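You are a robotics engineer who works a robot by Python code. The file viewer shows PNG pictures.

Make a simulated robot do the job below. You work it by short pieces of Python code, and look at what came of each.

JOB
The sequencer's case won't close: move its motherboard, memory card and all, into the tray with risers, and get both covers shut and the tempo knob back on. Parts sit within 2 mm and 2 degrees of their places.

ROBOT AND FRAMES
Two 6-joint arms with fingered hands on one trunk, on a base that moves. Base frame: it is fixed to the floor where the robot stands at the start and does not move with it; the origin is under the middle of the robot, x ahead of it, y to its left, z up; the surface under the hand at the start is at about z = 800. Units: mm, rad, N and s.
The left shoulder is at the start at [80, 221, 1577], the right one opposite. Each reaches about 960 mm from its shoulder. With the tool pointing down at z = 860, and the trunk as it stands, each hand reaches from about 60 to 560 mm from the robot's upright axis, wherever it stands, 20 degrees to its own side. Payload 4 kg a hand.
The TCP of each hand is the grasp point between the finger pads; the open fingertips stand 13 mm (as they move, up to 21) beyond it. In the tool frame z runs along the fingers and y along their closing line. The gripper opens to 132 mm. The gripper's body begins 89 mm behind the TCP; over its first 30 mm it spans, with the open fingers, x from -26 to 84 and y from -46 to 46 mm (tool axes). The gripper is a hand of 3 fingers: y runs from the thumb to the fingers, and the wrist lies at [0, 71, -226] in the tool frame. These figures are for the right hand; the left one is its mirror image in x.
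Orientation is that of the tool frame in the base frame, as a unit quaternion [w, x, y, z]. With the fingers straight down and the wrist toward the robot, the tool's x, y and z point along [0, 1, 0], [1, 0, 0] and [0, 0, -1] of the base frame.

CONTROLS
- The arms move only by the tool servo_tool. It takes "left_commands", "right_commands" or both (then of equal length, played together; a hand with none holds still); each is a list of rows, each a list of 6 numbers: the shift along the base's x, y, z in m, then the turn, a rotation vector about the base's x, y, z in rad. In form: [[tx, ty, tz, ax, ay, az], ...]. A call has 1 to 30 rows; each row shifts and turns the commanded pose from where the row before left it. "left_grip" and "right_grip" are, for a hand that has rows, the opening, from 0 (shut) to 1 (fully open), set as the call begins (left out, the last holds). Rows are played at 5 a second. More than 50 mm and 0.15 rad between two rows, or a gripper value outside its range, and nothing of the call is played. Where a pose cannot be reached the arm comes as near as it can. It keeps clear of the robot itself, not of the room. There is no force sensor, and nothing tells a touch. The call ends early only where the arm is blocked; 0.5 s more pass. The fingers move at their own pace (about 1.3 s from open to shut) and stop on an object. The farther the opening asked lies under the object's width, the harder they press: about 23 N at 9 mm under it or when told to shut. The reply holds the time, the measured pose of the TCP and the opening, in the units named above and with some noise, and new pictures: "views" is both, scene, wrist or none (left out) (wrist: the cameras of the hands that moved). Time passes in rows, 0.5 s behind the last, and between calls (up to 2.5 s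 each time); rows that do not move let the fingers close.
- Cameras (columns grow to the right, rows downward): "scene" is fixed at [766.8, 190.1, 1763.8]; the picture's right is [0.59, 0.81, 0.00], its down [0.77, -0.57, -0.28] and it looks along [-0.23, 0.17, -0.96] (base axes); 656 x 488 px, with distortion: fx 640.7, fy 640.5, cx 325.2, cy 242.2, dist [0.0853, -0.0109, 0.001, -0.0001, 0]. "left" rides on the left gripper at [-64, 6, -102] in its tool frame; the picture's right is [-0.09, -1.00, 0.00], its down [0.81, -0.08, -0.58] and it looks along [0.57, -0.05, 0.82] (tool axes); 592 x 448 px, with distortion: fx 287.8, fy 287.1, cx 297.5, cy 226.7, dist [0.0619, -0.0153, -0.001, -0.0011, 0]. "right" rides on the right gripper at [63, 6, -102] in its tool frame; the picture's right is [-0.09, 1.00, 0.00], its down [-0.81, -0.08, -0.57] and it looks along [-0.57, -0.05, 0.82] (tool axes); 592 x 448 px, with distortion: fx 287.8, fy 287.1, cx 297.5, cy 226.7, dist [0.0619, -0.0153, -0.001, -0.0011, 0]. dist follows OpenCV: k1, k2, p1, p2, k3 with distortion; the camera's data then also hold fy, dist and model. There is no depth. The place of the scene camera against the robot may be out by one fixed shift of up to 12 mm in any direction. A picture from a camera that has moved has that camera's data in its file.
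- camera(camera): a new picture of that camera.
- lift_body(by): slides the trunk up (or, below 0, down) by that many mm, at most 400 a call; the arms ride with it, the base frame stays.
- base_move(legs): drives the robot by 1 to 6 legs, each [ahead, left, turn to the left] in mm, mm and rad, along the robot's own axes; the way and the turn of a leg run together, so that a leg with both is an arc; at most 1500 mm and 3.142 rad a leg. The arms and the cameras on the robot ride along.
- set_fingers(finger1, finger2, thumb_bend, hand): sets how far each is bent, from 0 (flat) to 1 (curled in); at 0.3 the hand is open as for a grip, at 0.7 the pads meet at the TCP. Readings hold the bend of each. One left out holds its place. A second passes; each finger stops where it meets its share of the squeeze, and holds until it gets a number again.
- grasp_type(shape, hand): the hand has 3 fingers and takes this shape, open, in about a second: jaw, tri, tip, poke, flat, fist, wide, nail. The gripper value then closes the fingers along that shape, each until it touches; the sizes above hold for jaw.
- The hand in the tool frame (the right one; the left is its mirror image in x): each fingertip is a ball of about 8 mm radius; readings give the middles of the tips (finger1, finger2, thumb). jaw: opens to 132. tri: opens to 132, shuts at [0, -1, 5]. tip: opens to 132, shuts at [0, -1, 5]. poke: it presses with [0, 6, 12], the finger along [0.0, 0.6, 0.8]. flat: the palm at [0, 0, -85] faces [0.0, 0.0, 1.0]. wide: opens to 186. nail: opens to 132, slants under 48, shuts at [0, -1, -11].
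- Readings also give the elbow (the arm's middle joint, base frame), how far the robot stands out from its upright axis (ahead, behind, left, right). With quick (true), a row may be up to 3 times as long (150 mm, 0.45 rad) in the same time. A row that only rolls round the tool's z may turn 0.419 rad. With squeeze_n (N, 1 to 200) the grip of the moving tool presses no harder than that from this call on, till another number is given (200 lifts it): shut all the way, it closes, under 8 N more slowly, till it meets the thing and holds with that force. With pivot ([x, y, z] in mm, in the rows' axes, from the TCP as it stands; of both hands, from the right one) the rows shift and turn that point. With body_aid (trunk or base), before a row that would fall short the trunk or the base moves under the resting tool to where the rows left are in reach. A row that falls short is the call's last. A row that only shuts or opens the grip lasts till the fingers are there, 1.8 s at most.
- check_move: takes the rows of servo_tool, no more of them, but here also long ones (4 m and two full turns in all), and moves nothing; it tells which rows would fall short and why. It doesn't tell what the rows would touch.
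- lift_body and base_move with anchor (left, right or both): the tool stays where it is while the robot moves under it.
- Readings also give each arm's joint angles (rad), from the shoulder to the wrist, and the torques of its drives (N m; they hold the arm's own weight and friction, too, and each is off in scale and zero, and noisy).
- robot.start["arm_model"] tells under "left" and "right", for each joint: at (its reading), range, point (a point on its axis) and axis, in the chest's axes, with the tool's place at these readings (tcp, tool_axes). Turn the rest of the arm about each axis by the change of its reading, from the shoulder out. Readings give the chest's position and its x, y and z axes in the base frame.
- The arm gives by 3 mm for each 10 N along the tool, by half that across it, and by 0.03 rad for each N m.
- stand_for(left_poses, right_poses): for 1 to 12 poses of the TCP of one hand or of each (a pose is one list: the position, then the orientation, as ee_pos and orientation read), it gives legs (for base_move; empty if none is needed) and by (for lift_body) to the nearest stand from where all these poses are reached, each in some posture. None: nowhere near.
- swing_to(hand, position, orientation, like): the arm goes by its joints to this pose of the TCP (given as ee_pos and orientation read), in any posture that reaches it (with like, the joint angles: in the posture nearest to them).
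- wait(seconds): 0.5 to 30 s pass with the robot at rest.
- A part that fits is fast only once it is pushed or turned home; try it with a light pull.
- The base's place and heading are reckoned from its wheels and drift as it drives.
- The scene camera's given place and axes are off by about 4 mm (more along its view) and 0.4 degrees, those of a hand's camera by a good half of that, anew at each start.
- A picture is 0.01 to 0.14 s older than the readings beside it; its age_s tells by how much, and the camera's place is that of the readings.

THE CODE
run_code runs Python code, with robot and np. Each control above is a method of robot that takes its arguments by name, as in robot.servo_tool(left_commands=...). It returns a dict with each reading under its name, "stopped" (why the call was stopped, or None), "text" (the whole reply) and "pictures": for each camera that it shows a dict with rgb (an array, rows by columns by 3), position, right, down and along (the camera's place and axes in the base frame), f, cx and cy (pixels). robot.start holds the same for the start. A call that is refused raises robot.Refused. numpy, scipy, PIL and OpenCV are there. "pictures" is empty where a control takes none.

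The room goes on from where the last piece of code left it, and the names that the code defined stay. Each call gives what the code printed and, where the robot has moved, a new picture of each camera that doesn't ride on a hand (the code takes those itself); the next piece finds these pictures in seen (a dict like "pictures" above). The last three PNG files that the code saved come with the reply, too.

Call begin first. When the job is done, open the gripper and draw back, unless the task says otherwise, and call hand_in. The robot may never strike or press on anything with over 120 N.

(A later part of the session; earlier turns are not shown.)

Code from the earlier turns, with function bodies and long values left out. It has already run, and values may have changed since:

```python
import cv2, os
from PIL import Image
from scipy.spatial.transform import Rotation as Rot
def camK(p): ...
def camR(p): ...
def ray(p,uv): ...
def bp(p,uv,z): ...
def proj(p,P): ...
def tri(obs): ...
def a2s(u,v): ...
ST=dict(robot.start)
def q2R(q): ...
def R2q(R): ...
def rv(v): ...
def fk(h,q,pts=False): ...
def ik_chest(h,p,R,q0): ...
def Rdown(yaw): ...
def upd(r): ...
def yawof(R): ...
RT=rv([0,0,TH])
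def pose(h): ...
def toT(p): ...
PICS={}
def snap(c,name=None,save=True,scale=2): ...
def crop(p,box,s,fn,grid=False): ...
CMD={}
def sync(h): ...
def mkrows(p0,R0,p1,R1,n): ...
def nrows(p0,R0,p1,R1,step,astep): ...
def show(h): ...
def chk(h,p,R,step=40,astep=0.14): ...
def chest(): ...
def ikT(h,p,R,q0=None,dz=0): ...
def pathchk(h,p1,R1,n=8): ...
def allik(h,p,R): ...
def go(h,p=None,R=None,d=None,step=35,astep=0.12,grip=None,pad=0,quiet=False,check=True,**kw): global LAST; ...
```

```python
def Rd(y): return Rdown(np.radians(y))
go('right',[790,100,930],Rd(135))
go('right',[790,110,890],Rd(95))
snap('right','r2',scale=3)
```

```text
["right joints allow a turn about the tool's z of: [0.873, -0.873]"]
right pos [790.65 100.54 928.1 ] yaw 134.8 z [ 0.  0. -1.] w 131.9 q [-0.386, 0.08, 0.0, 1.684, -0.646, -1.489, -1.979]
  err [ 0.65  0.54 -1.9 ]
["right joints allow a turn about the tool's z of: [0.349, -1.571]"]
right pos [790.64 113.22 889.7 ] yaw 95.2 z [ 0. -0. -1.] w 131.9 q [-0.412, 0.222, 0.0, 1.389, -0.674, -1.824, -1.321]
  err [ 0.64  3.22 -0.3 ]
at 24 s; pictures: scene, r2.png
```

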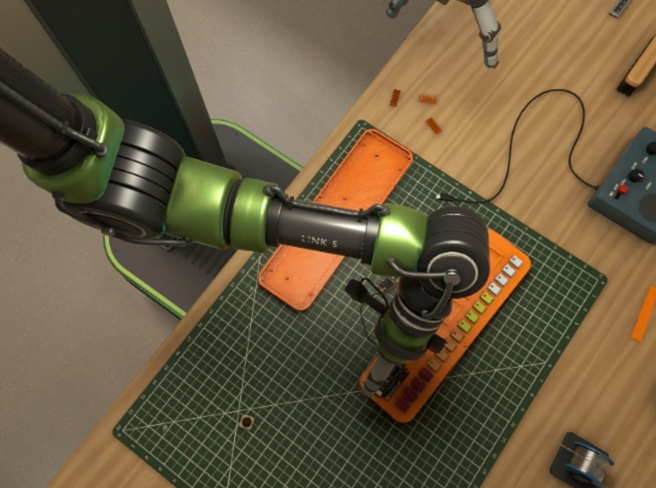

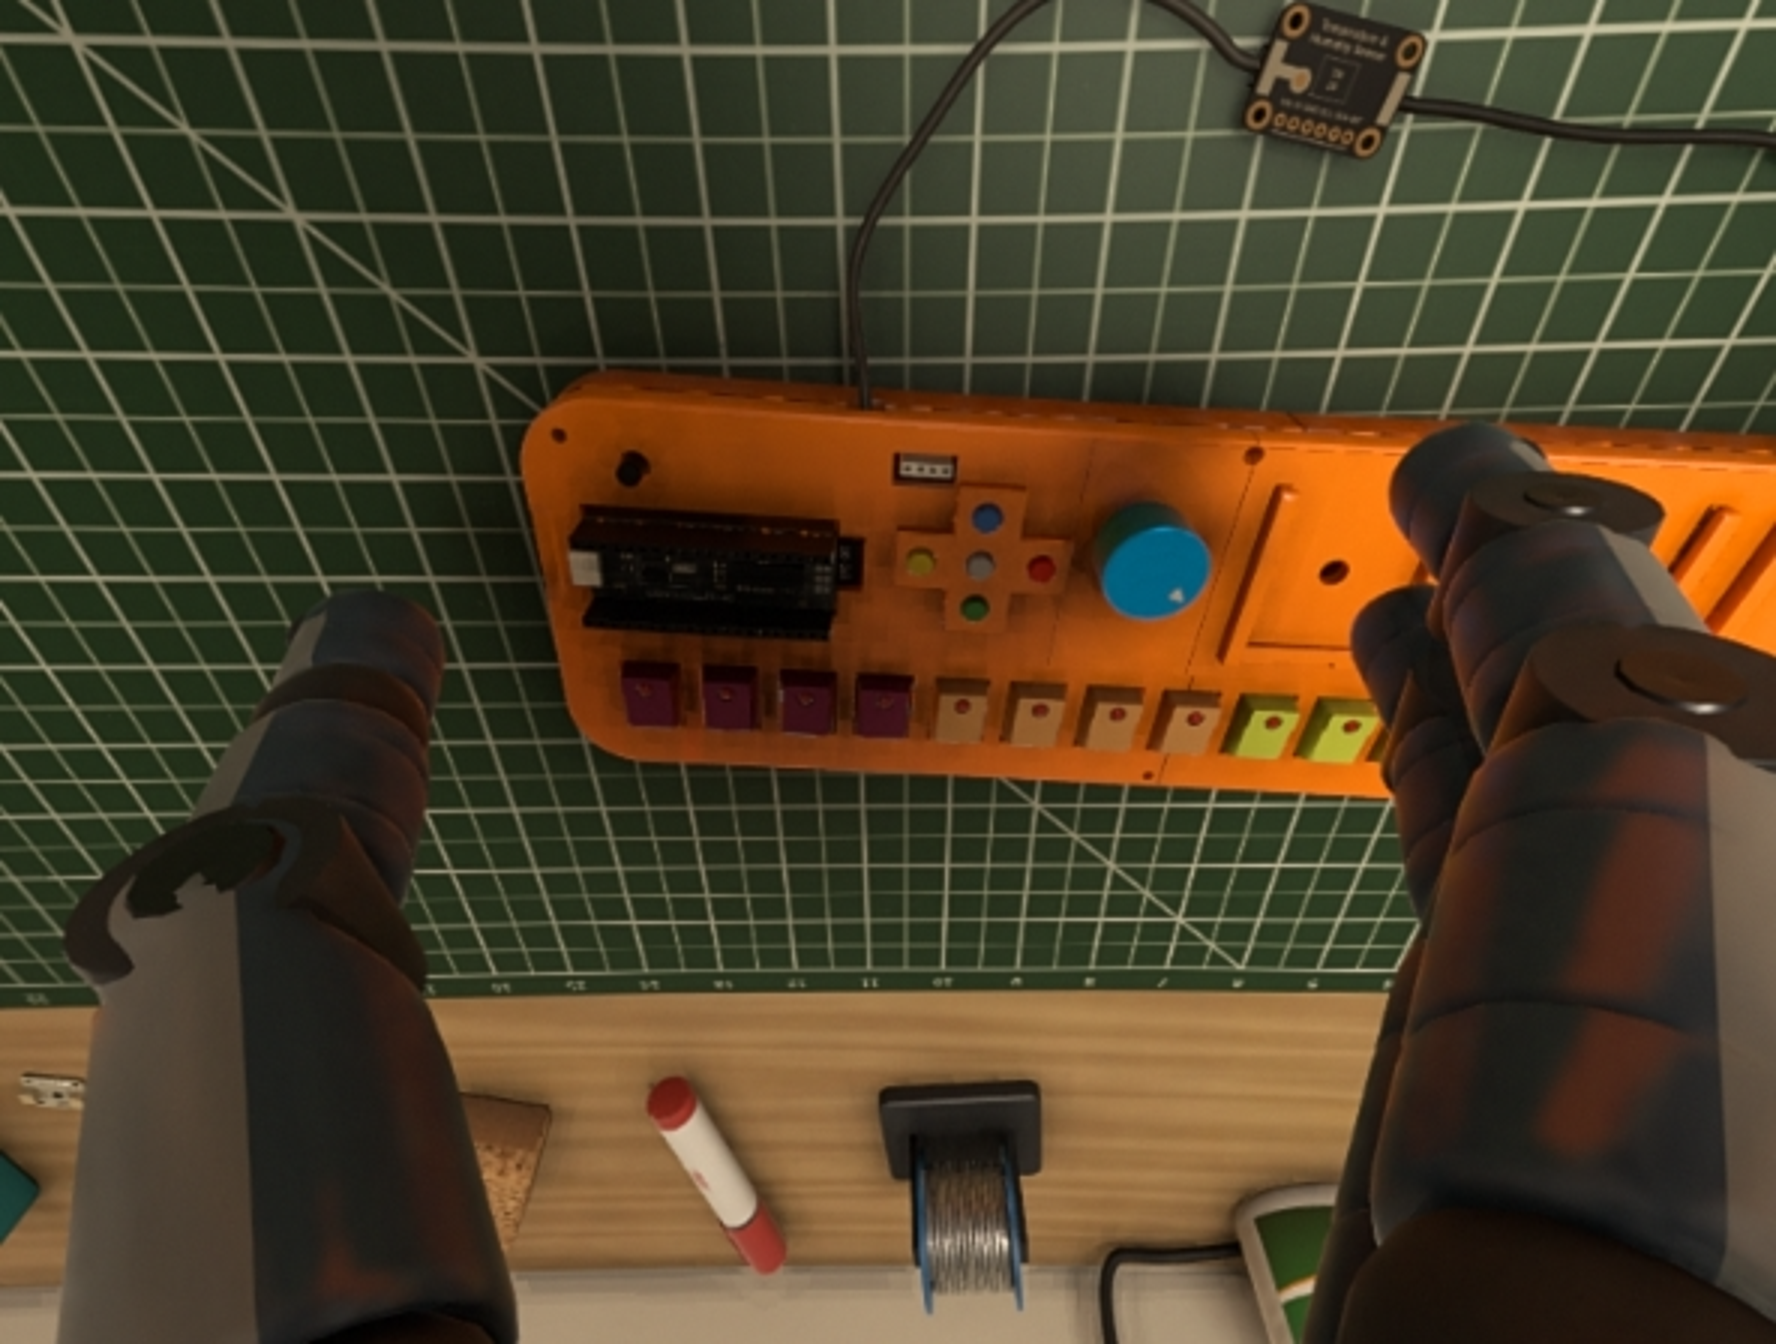

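```python
def Rt(yaw,tilt,h='right'):
    # tilt so that the camera side goes down
    s=1 if h=='right' else -1
    return Rd(yaw)@rv([0,-s*np.radians(tilt),0])
R=Rt(90,40);print(R)
upd(robot.grasp_type(shape='wide',hand='right'))
go('right',[775,110,890],R)
go('right',[775,110,845],R)
snap('right','r3',scale=3)
```

```text
[[-0.77  0.    0.64]
 [ 0.    1.   -0.  ]
 [-0.64  0.   -0.77]]
["right joints allow a turn about the tool's z of: [4.014, -1.92]"]
right pos [776.52 110.63 889.9 ] yaw 90.1 z [ 0.64  0.   -0.77] w 186.1 q [-0.606, -0.126, 0.0, 1.644, -0.946, -1.524, -0.625]
  err [ 1.52  0.63 -0.1 ]
["right joints allow a turn about the tool's z of: [3.84, -1.92]"]
right pos [774.65 109.33 846.5 ] yaw 90.1 z [ 0.64  0.   -0.77] w 186.1 q [-0.607, -0.101, 0.0, 1.487, -0.955, -1.447, -0.517]
  err [-0.35 -0.67  1.5 ]
at 28 s; pictures: scene, r3.png
```

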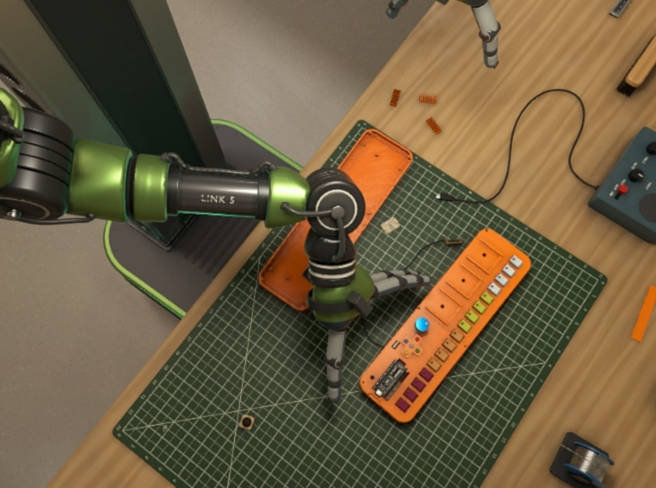

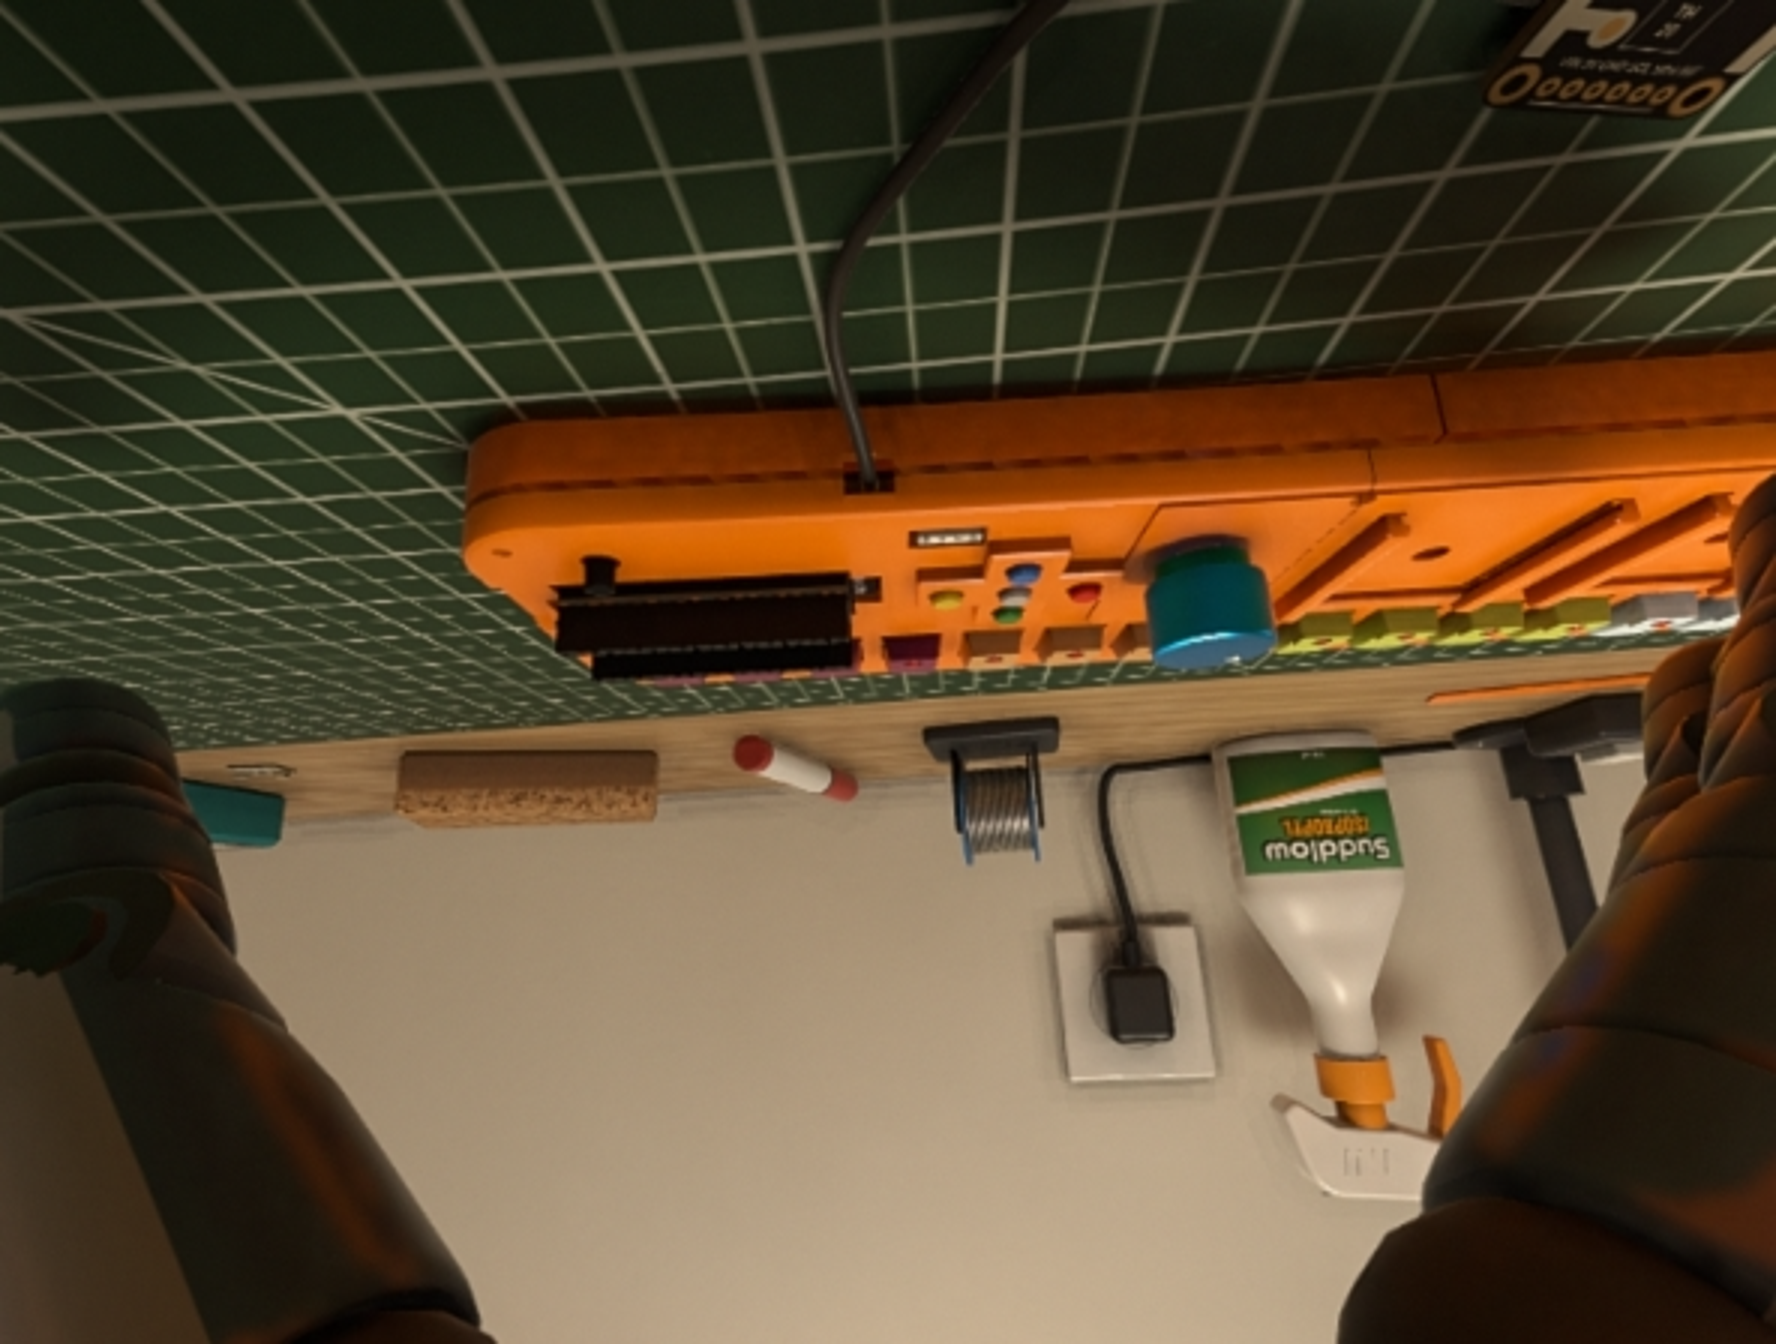

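```python
from PIL import ImageDraw
def view(p,box=None,s=3,fn='a.png',flip=True,gain=1.0,gamma=1.0,marks=None,tick=20):
    H,W=p['rgb'].shape[:2]
    if box is None: box=(0,0,W,H)
    a=p['rgb'].astype(float)/255
    a=(np.clip(a*gain,0,1)**gamma*255).astype(np.uint8)
    im=Image.fromarray(a).crop(box);im=im.resize((im.width*s,im.height*s),Image.BICUBIC)
    if flip: im=im.rotate(180)
    dr=ImageDraw.Draw(im)
    def m(u,v):
        x=(u-box[0]+.5)*s;y=(v-box[1]+.5)*s
        return (im.width-x,im.height-y) if flip else (x,y)
    for u in range(-(-box[0]//tick)*tick,box[2],tick):
        x,_=m(u,0);dr.line([x,0,x,8],fill='white');dr.text((x+2,8),str(u),fill='white')
    for v in range(-(-box[1]//tick)*tick,box[3],tick):
        _,y=m(0,v);dr.line([0,y,8,y],fill='white');dr.text((10,y-5),str(v),fill='white')
    if marks is not None:
        for u,v in marks:
            x,y=m(u,v);dr.ellipse([x-1.5,y-1.5,x+1.5,y+1.5],fill='cyan')
    if fn: im.save(fn)
    return im
def sample(p,P,shape,gain=1.,gamma=1.):
    uv=proj(p,P).astype(np.float32).reshape(shape+(2,))
    behind=(((P-p['position'])@p['along'])<5).reshape(shape)
    uv[behind]=-10
    a=cv2.remap(p['rgb'],uv[...,0],uv[...,1],cv2.INTER_CUBIC)
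    return (np.clip(a/255*gain,0,1)**gamma*255).astype(np.uint8)
def ortho(p,z,ur,vr,s=5,fn='a.png',gain=1.,gamma=1.,F=None,tick=10,marks=None,grid=False):
    # top view as seen from the robot: up=+u, left=+v ; F=(origin,R) optional frame
    us=ur[1]-(np.arange(int((ur[1]-ur[0])*s))+.5)/s; vs=vr[1]-(np.arange(int((vr[1]-vr[0])*s))+.5)/s
    U,V=np.meshgrid(us,vs,indexing='ij');P=np.c_[U.ravel(),V.ravel(),np.full(U.size,z)]
    if F is not None: P=P@F[1].T+F[0]
    im=Image.fromarray(sample(p,P,U.shape,gain,gamma));dr=ImageDraw.Draw(im,'RGBA')
    for u in range(int(np.ceil(ur[0]/tick))*tick,int(ur[1])+1,tick):
        y=(ur[1]-u)*s;dr.line([0,y,im.width if grid else 8,y],fill=(255,255,255,90 if grid else 255));dr.text((10,y-5),str(u),fill='white')
    for v in range(int(np.ceil(vr[0]/tick))*tick,int(vr[1])+1,tick):
        x=(vr[1]-v)*s;dr.line([x,0,x,im.height if grid else 8],fill=(255,255,255,90 if grid else 255));dr.text((x+2,8),str(v),fill='white')
    if marks is not None:
        for u,v in marks:
            x=(vr[1]-v)*s;y=(ur[1]-u)*s;dr.ellipse([x-1.5,y-1.5,x+1.5,y+1.5],fill='cyan')
    if fn: im.save(fn)
    return im
go('right',[795,170,850],quiet=True)
snap('right','r4',save=False)
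go('right',[795,280,850],quiet=True)
snap('right','r5',save=False)
view(PICS['r3'],(140,100,480,250),5,'a.png',gamma=.7)
view(PICS['r4'],(140,80,480,250),5,'b.png',gamma=.7)
view(PICS['r5'],(60,80,520,250),4,'c.png',gamma=.7)
```

```text
["right joints allow a turn about the tool's z of: [3.84, -2.269]"]
["right joints allow a turn about the tool's z of: [3.491, -2.269]"]
at 30 s; pictures: scene, a.png, b.png, c.png
```

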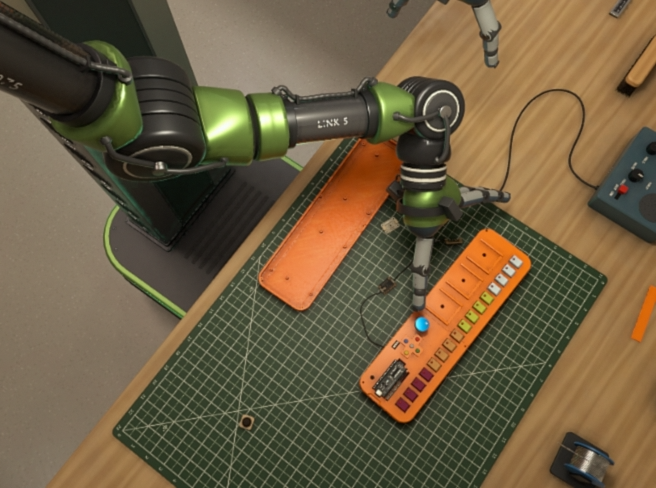

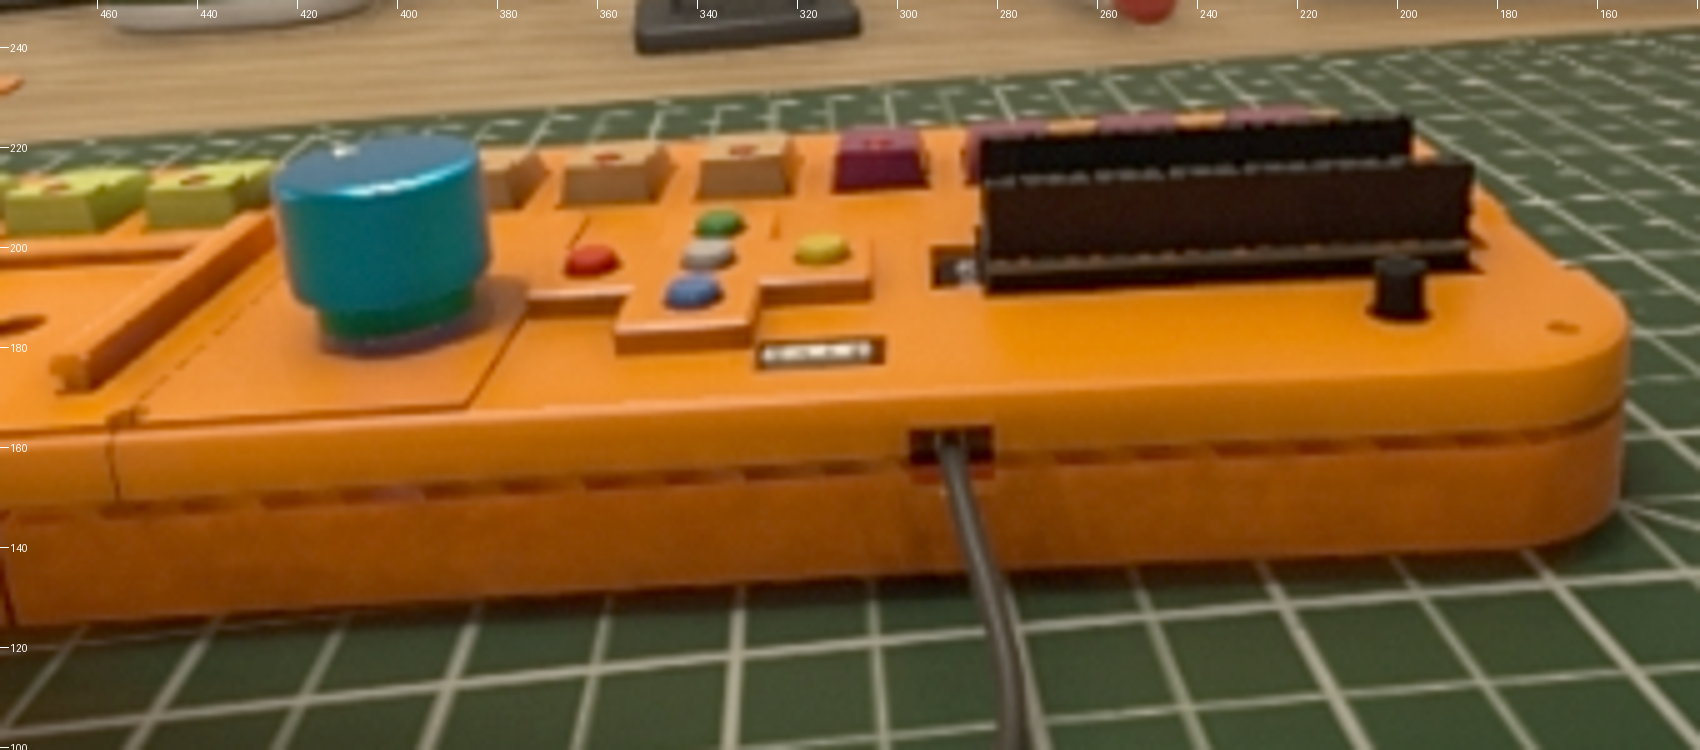

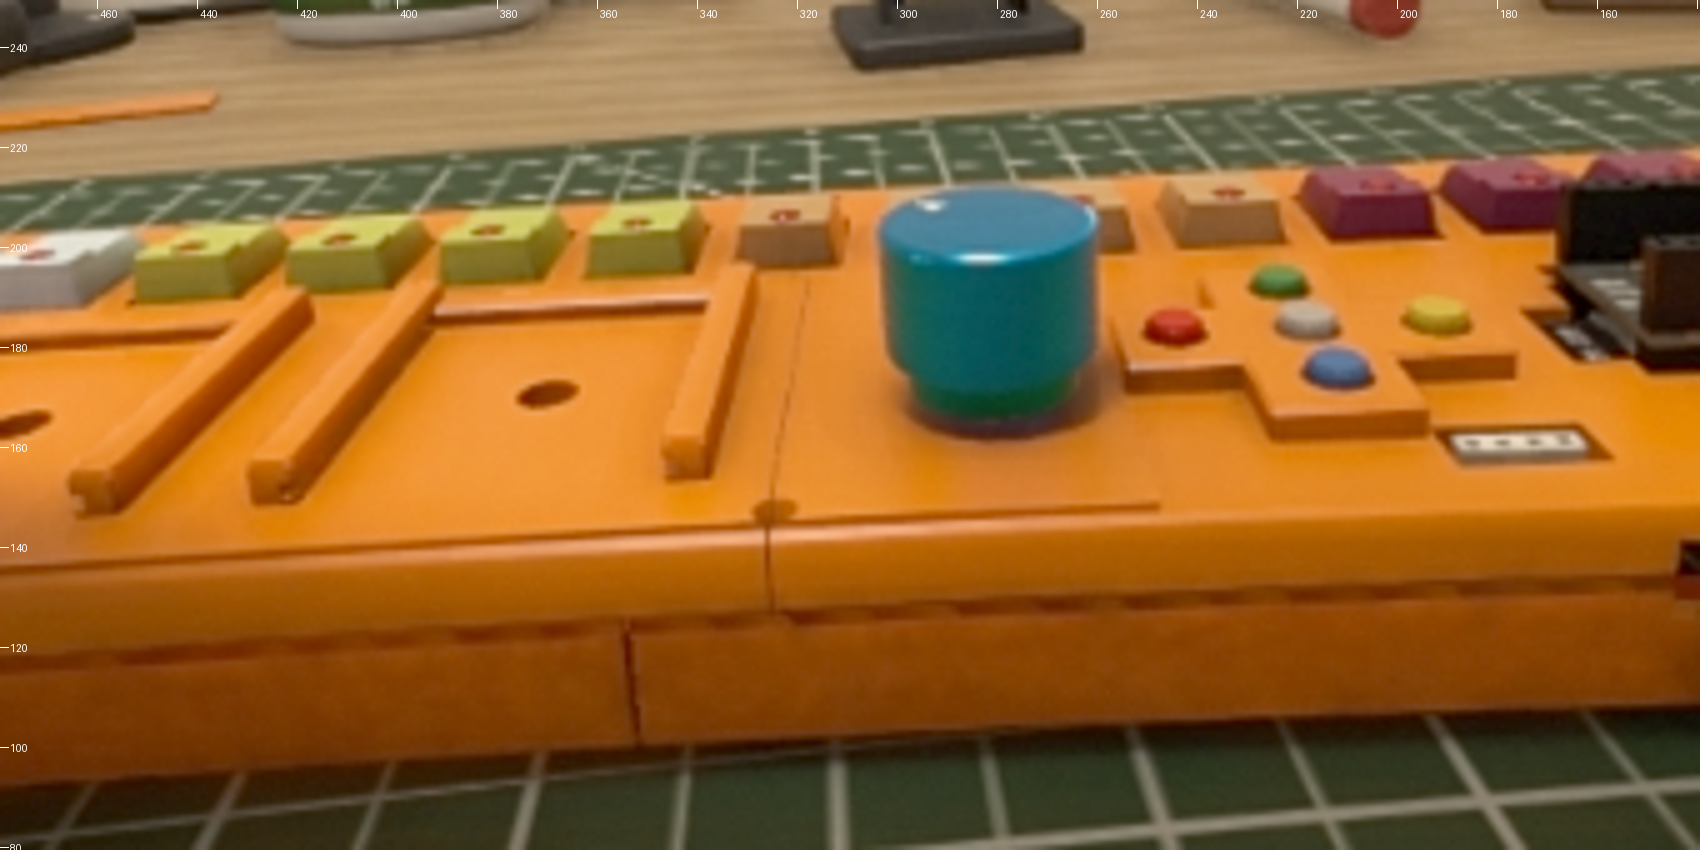

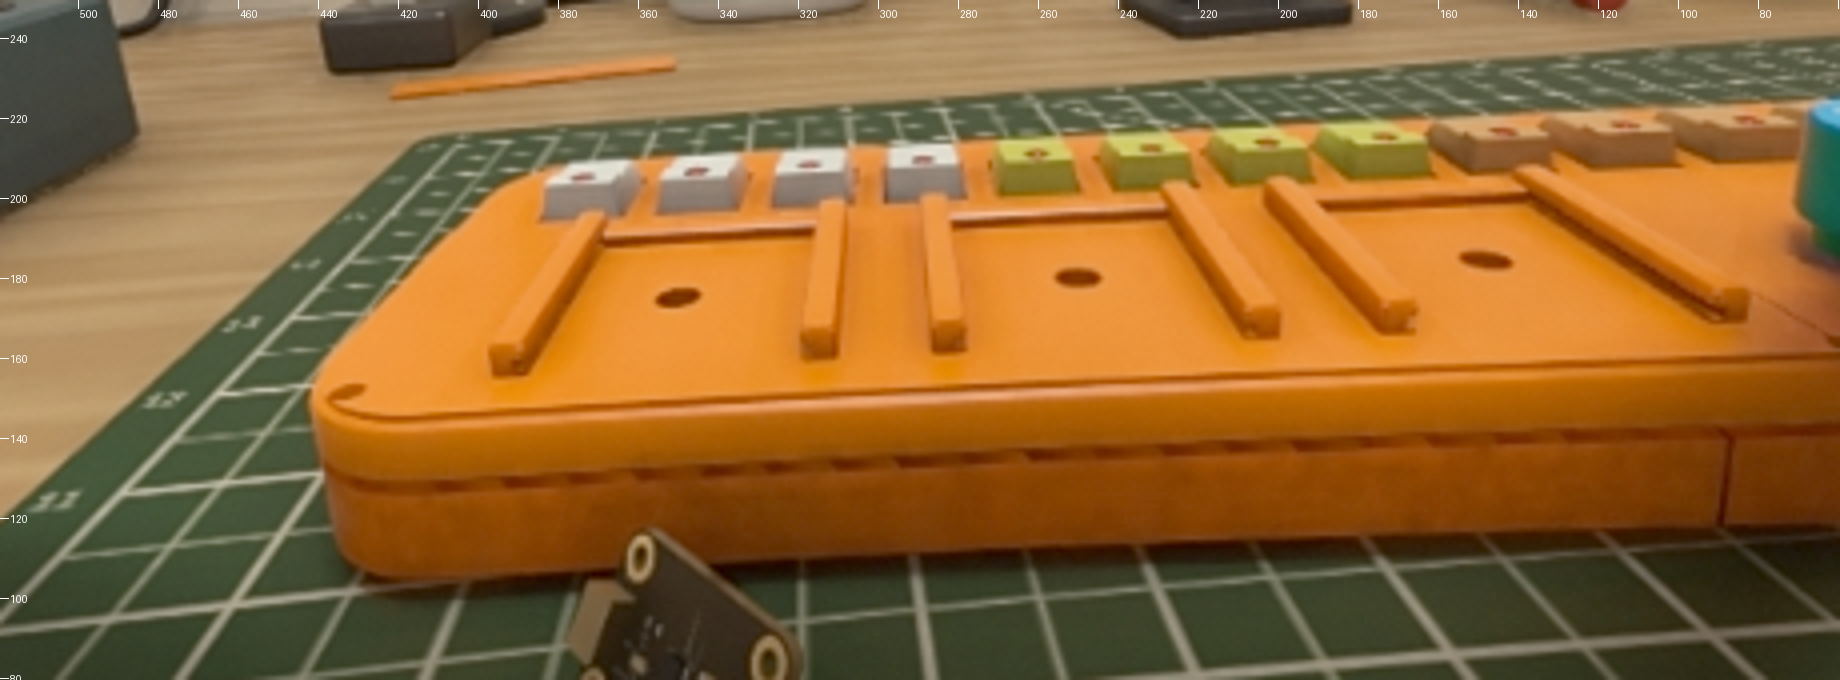

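```python
go('right',[795,200,920],quiet=True)
for y in (180,160,150): 
  for t in (40,): print(y,allik('right',[830,45,855],Rt(y,t)))
for y in (-90,-110,-130,-70): 
  for t in (20,30,40): print(y,t,allik('right',[870,120,860],Rt(y,t)))
for y in (180,160,200,90,110,130): 
  for t in (30,40): print('L',y,t,allik('left',[830,330,860],Rt(y,t,'left')))
```

```text
["right joints allow a turn about the tool's z of: [3.665, -2.094]"]
right pos [797.3 199.9 922.1] yaw 90.1 z [ 0.64  0.   -0.77] w 186.1 q [-0.752, 0.065, 0.0, 1.532, -0.941, -1.686, -0.604]
  err [ 2.3 -0.1  2.1]
180 [(np.float64(0.6210586972937167), array([ 0.23,  0.1 ,  0.  ,  1.28, -2.24,  0.89, -0.35])), (np.float64(0.2088215368056372), array([ 0.23,  0.11,  0.  ,  1.28,  0.9 , -0.89,  2.79]))]
160 [(np.float64(0.35845894873981177), array([ 0.17, -0.04,  0.  ,  1.45, -2.5 ,  0.62,  0.1 ]))]
150 [(np.float64(0.3424005861284063), array([ 0.11, -0.09,  0.  ,  1.5 ,  0.35, -0.51, -2.66])), (np.float64(0.07123995783468073), array([ 0.11, -0.09,  0.  ,  1.5 , -2.79,  0.51,  0.48]))]
-90 20 []
-90 30 []
-90 40 []
-110 20 [(np.float64(0.6368015076169327), array([-0.05,  0.6 ,  0.  ,  0.67,  0.79, -1.33,  1.91])), (np.float64(0.514309142619759), array([-0.05,  0.6 ,  0.  ,  0.67, -2.35,  1.33, -1.23]))]
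-110 30 []
-110 40 []
-130 20 [(np.float64(0.7731061184371324), array([-0.04,  0.44,  0.  ,  0.94,  0.77, -1.17,  2.23])), (np.float64(0.49337169779931145), array([-0.04,  0.44,  0.  ,  0.94, -2.37,  1.17, -0.91]))]
-130 30 [(np.float64(0.599631193847207), array([ 0.01,  0.59,  0.  ,  0.63, -2.24,  1.21, -0.99])), (np.float64(0.5989544155700892), array([ 0.01,  0.59,  0.  ,  0.63,  0.9 , -1.21,  2.16]))]
-130 40 []
-70 20 []
-70 30 []
-70 40 []
L 180 30 [(np.float64(0.32728426229630037), array([ 0.02,  0.1 ,  0.  ,  1.37, -2.54,  0.81, -0.13]))]
L 180 40 [(np.float64(0.5934896072318252), array([ 0.1 ,  0.12,  0.  ,  1.27, -2.27,  0.84, -0.28])), (np.float64(0.13980735473273764), array([ 0.1 ,  0.12,  0.  ,  1.27,  0.87, -0.84,  2.86]))]
L 160 30 [(np.float64(0.5222103542687773), array([ 0.05,  0.23,  0.  ,  1.2 , -2.34,  1.03, -0.52])), (np.float64(0.3800128314563267), array([ 0.05,  0.23,  0.  ,  1.2 ,  0.8 , -1.03,  2.62]))]
L 160 40 [(np.float64(0.7036917695156206), array([ 0.12,  0.3 ,  0.  ,  1.04, -2.16,  1.09, -0.6 ])), (np.float64(0.4611501637653679), array([ 0.11,  0.3 ,  0.  ,  1.04,  0.98, -1.09,  2.54]))]
L 200 30 [(np.float64(0.33156809189827596), array([-0.06,  0.  ,  0.  ,  1.48,  0.2 , -0.66, -2.67]))]
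L 200 40 [(np.float64(0.2659459465747016), array([ 0.02, -0.01,  0.  ,  1.43, -2.6 ,  0.58,  0.23])), (np.float64(0.093962526332521), array([ 0.02, -0.01,  0.  ,  1.43,  0.55, -0.58, -2.91]))]
L 90 30 []
L 90 40 []
L 110 30 [(np.float64(0.40783439014250134), array([-0.01,  0.69,  0.  ,  0.44,  0.83, -1.43,  1.84])), (np.float64(0.4062172716180355), array([-0.01,  0.7 ,  0.  ,  0.44, -2.31,  1.43, -1.3 ]))]
L 110 40 []
L 130 30 [(np.float64(0.6764467605573976), array([ 0.04,  0.47,  0.  ,  0.84,  0.88, -1.33,  2.17])), (np.float64(0.5963495145871636), array([ 0.04,  0.47,  0.  ,  0.84, -2.27,  1.33, -0.97]))]
L 130 40 [(np.float64(0.2881170175479912), array([ 0.07,  0.72,  0.  ,  0.32,  0.99, -1.31,  2.02])), (np.float64(0.28447154372564815), array([ 0.07,  0.72,  0.  ,  0.32, -2.15,  1.31, -1.13]))]
at 32 s; pictures: scene
```

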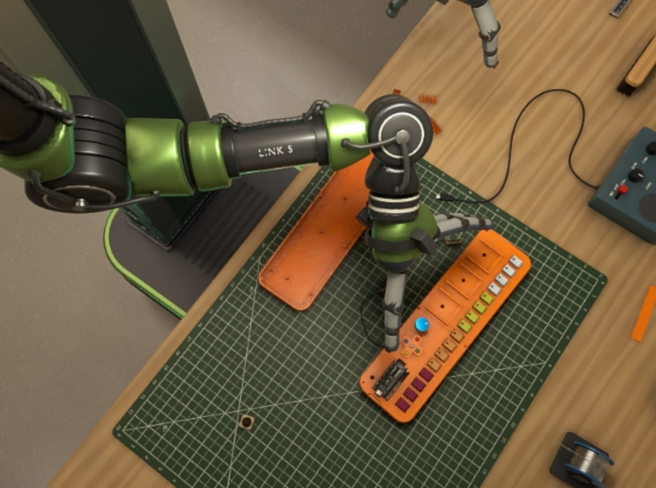

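```python
_go=go
def go(*a,**k):
    import io,contextlib
    b=io.StringIO()
    with contextlib.redirect_stdout(b): ok=_go(*a,**k)
    s='\n'.join(l for l in b.getvalue().split('\n') if l and not l.startswith('["right joints allow') and not l.startswith('["left joints allow'))
    if s: print(s)
    return ok
go('right',[800,100,930],Rt(120,25),quiet=True)
go('right',[825,50,910],Rt(150,30),quiet=True)
go('right',[825,45,860],Rt(150,35))
snap('right','r6',save=False)
view(PICS['r6'],(150,60,480,300),5,'a.png',gamma=.7)
```

```text
right pos [824.81  45.38 861.9 ] yaw 150.0 z [ 0.29  0.5  -0.82] w 186.1 q [0.079, -0.103, 0.0, 1.567, 0.182, -0.579, -2.543]
  err [-0.19  0.38  1.9 ]
at 36 s; pictures: scene, a.png
```

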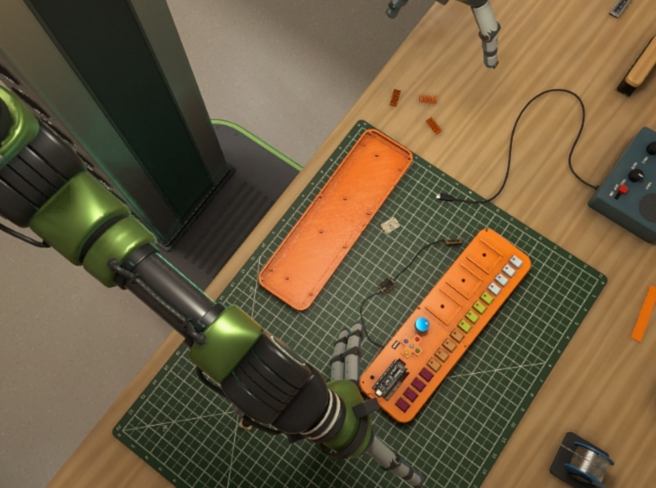

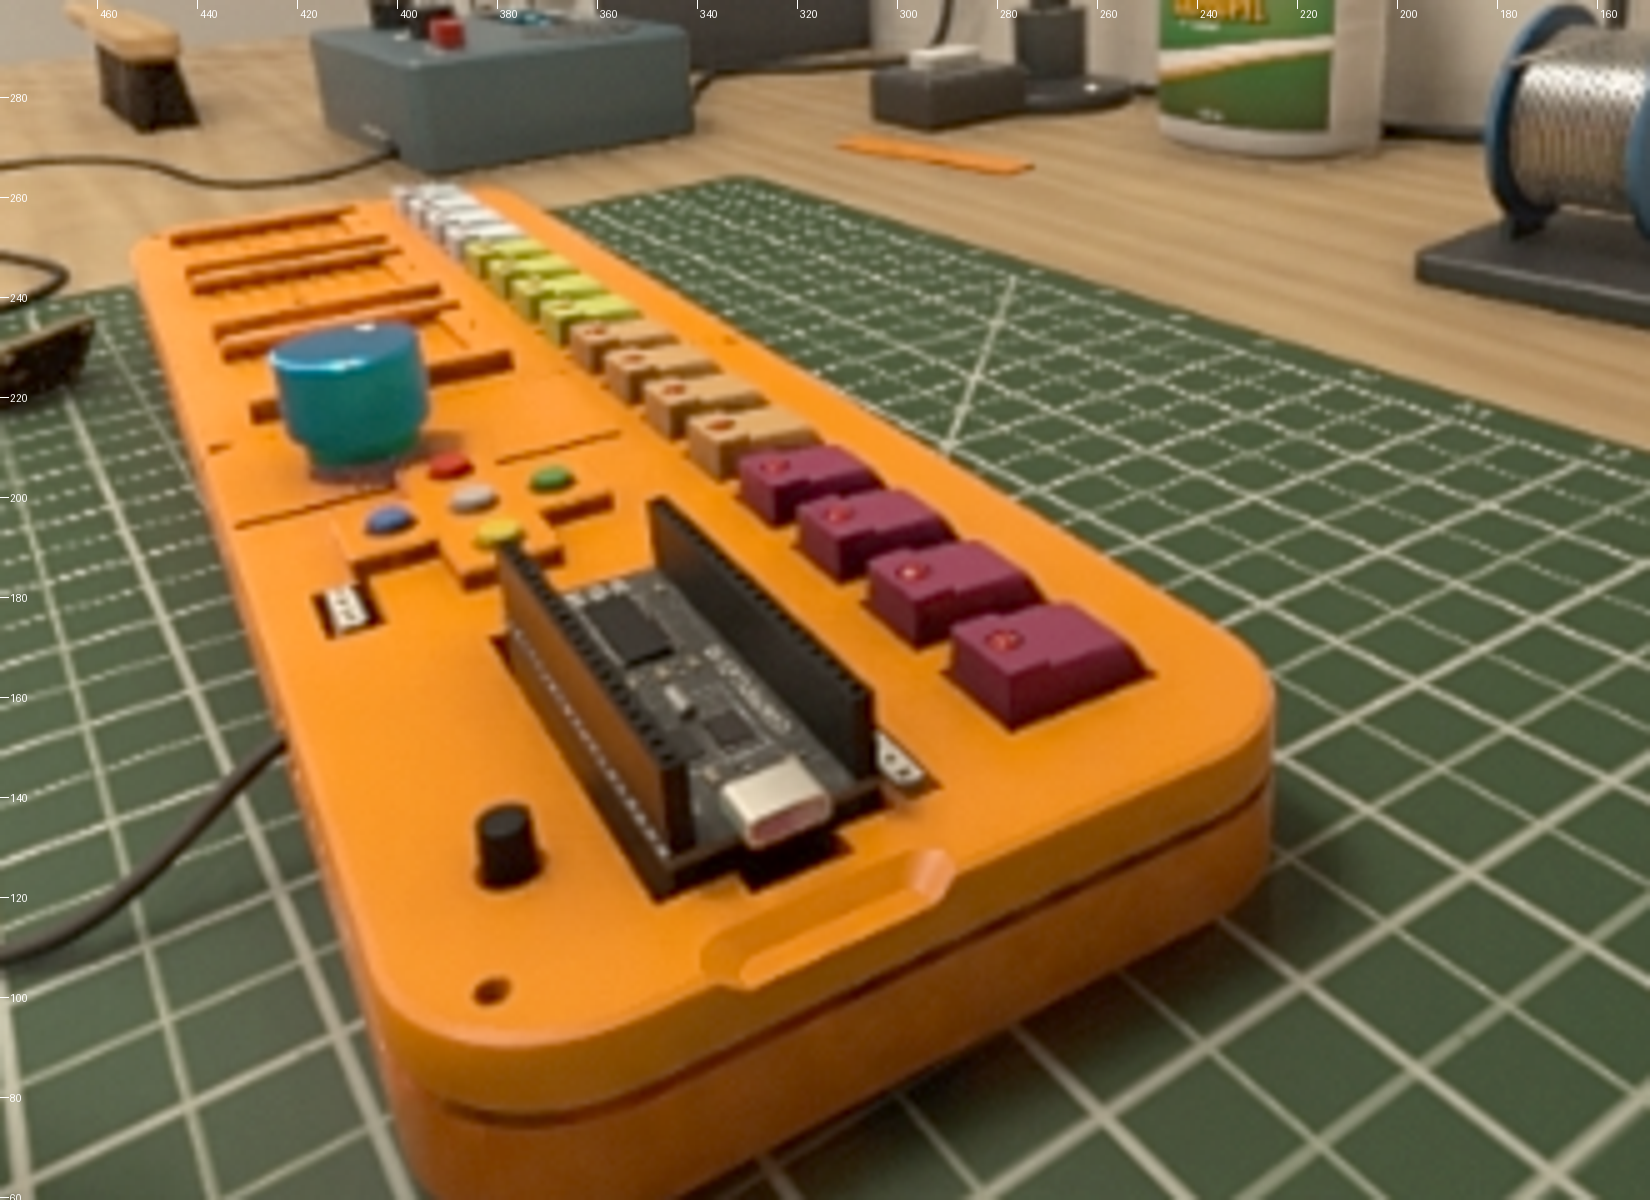

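```python
go('right',[800,60,930],Rt(150,10),quiet=True)
go('right',[620,90,900],Rd(165))
snap('right','r7',save=False)
go('right',[620,200,890],Rd(165))
snap('right','r8',save=False)
go('right',[620,320,890],Rd(165)) if False else None
view(PICS['r7'],(100,0,520,400),3,'a.png')
view(PICS['r8'],(100,0,520,400),3,'b.png')
```

```text
right pos [801.95  62.72 931.  ] yaw 150.0 z [ 0.09  0.15 -0.98] w 186.1 q [-0.188, -0.042, 0.0, 1.819, -0.374, -1.159, -2.293]
  err [1.95 2.72 1.  ]
right pos [618.99  88.89 900.9 ] yaw 165.2 z [ 0.  0. -1.] w 186.1 q [-0.548, -0.428, 0.0, 2.075, -0.539, -1.189, -2.215]
  err [-1.01 -1.11  0.9 ]
right pos [620.51 200.97 889.6 ] yaw 165.2 z [ 0.    0.01 -1.  ] w 186.1 q [-0.862, -0.218, 0.0, 1.881, -0.639, -1.375, -1.953]
  err [ 0.51  0.97 -0.4 ]
at 42 s; pictures: scene, a.png, b.png
```

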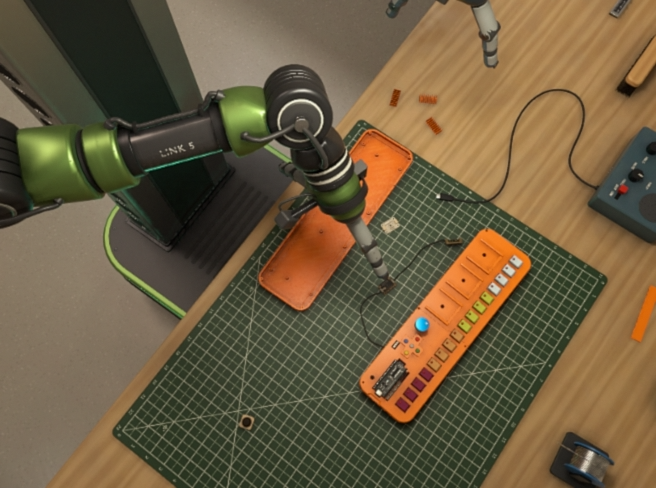

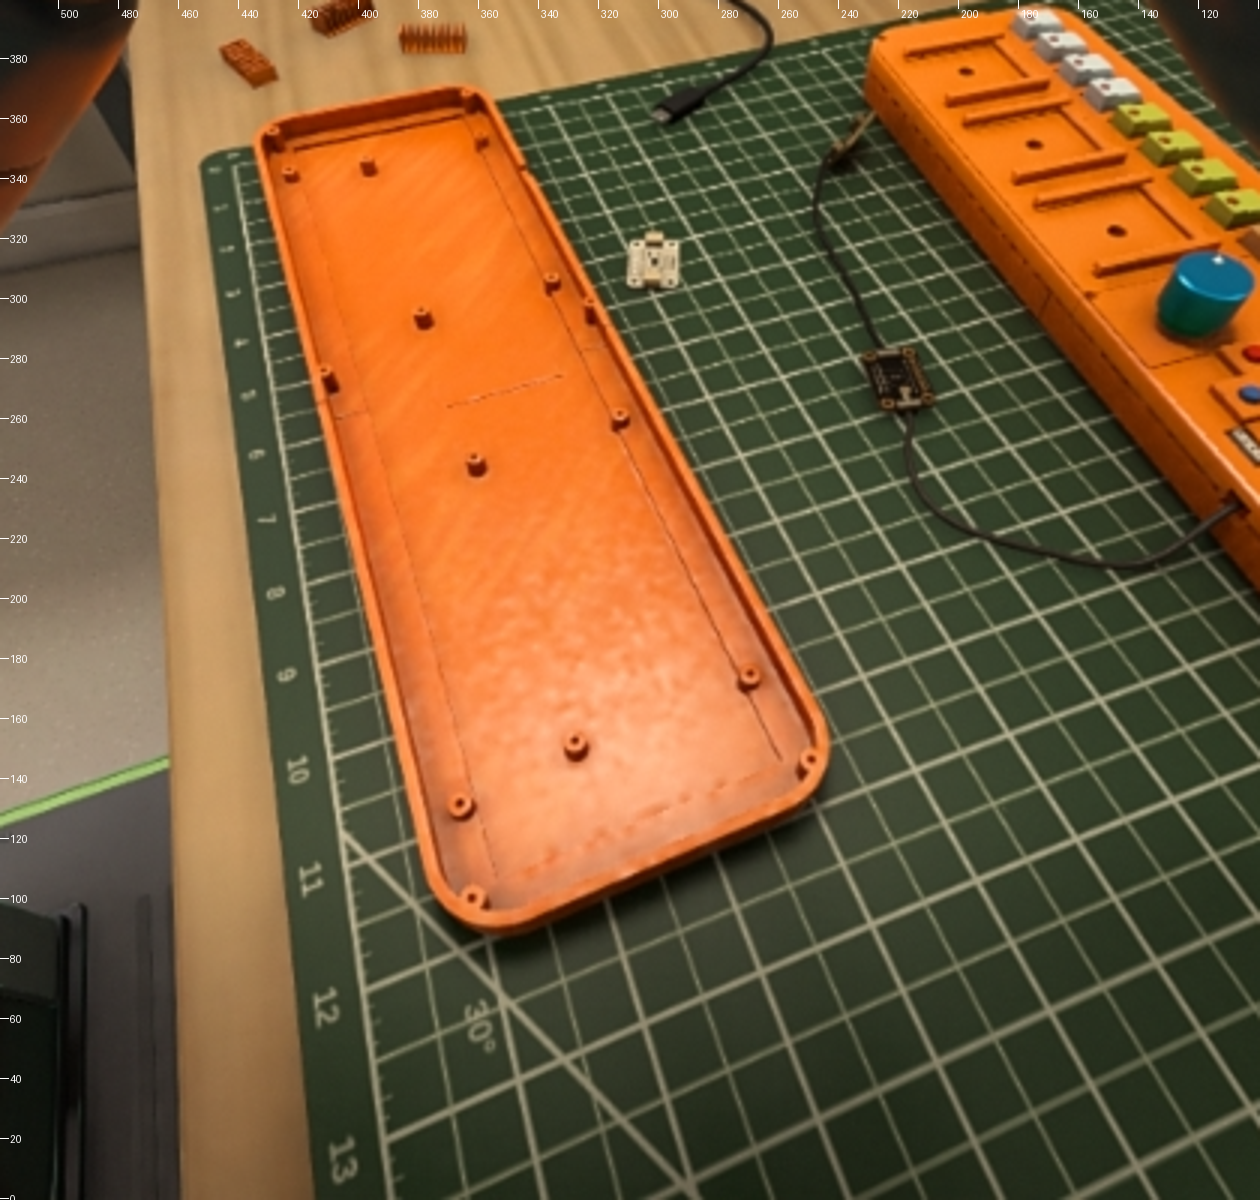

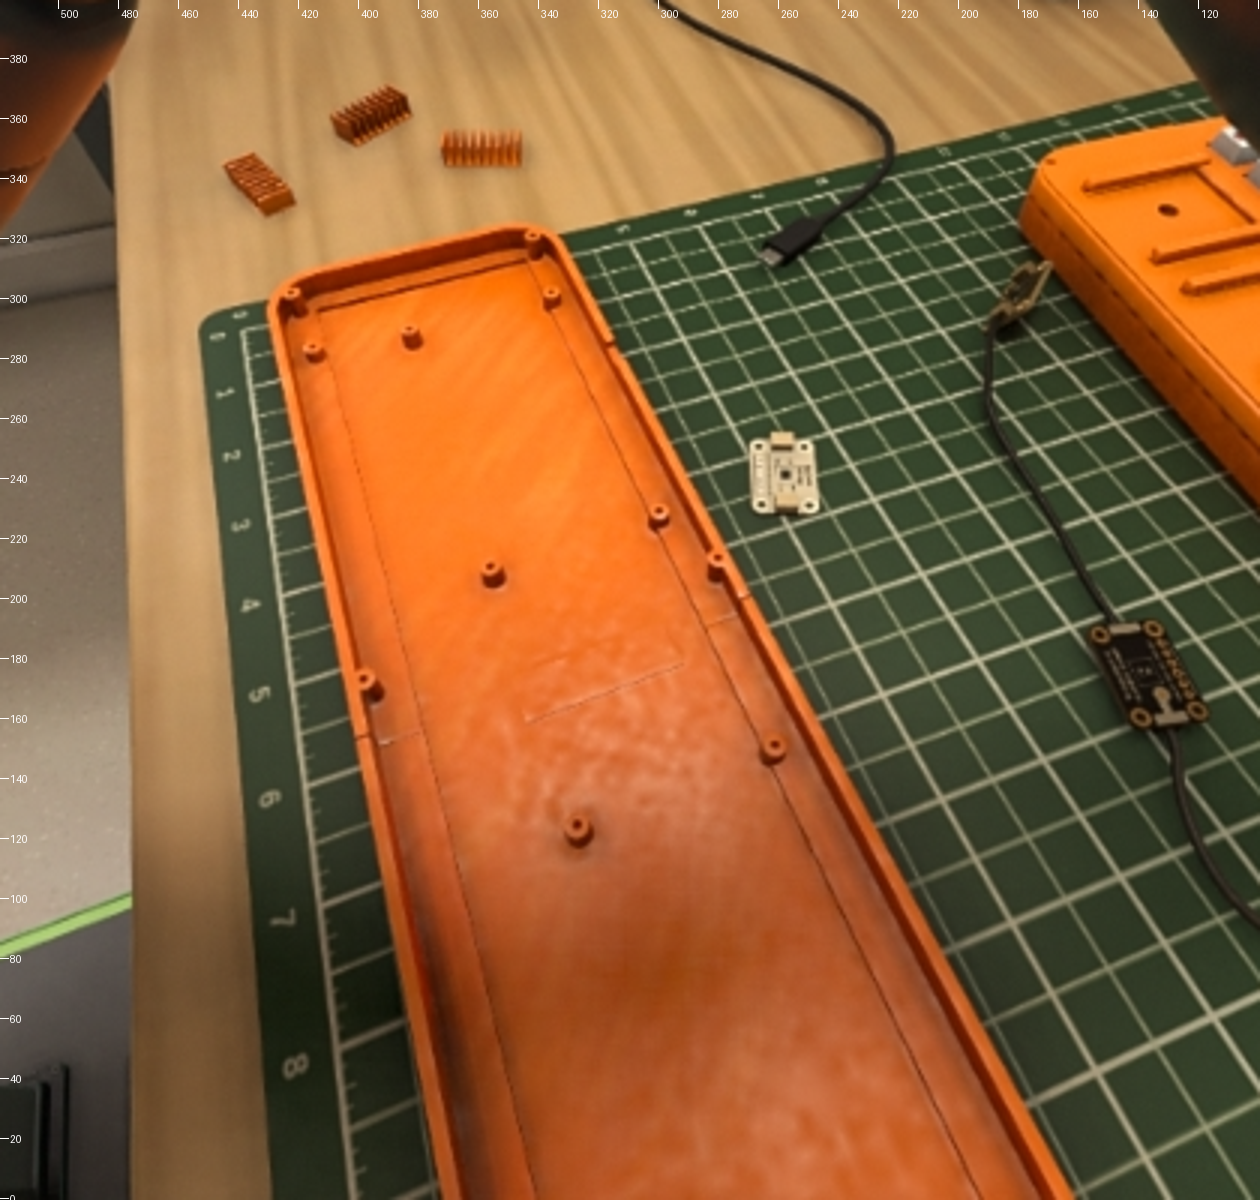

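```python
for i in range(4):
    r=upd(robot.wait(seconds=0.5)); p=snap('right')
    print(pose('right')[0],pose('left')[0],ST['chest position'],p['position'],p['tcp'] if 'tcp' in p else None)
r=robot.camera(camera='right');print(r['text'][:300],r.keys())
ortho(PICS['r8'],800,(500,800),(100,420),s=4,fn='a.png',tick=20)
ortho(PICS['r2'],800,(700,1000),(-60,260),s=4,fn='b.png',tick=20)
```

```text
[620.42 200.69 889.3 ] [599.05 472.97 999.4 ] [204.1, 276.3, 1495.5] [599.74 139.78 991.2 ] None
[620.3  200.62 889.2 ] [599.14 472.94 999.4 ] [204.1, 276.3, 1495.5] [599.68 139.59 991.2 ] None
[620.3  200.62 889.2 ] [599.14 472.94 999.4 ] [204.1, 276.3, 1495.5] [599.71 139.69 991.2 ] None
[620.39 200.59 889.3 ] [599.14 472.94 999.4 ] [204.1, 276.3, 1495.5] [599.71 139.69 991.2 ] None
taken dict_keys(['stopped', 'text', 'taken', 'pictures'])
at 44 s; pictures: scene, a.png, b.png
```

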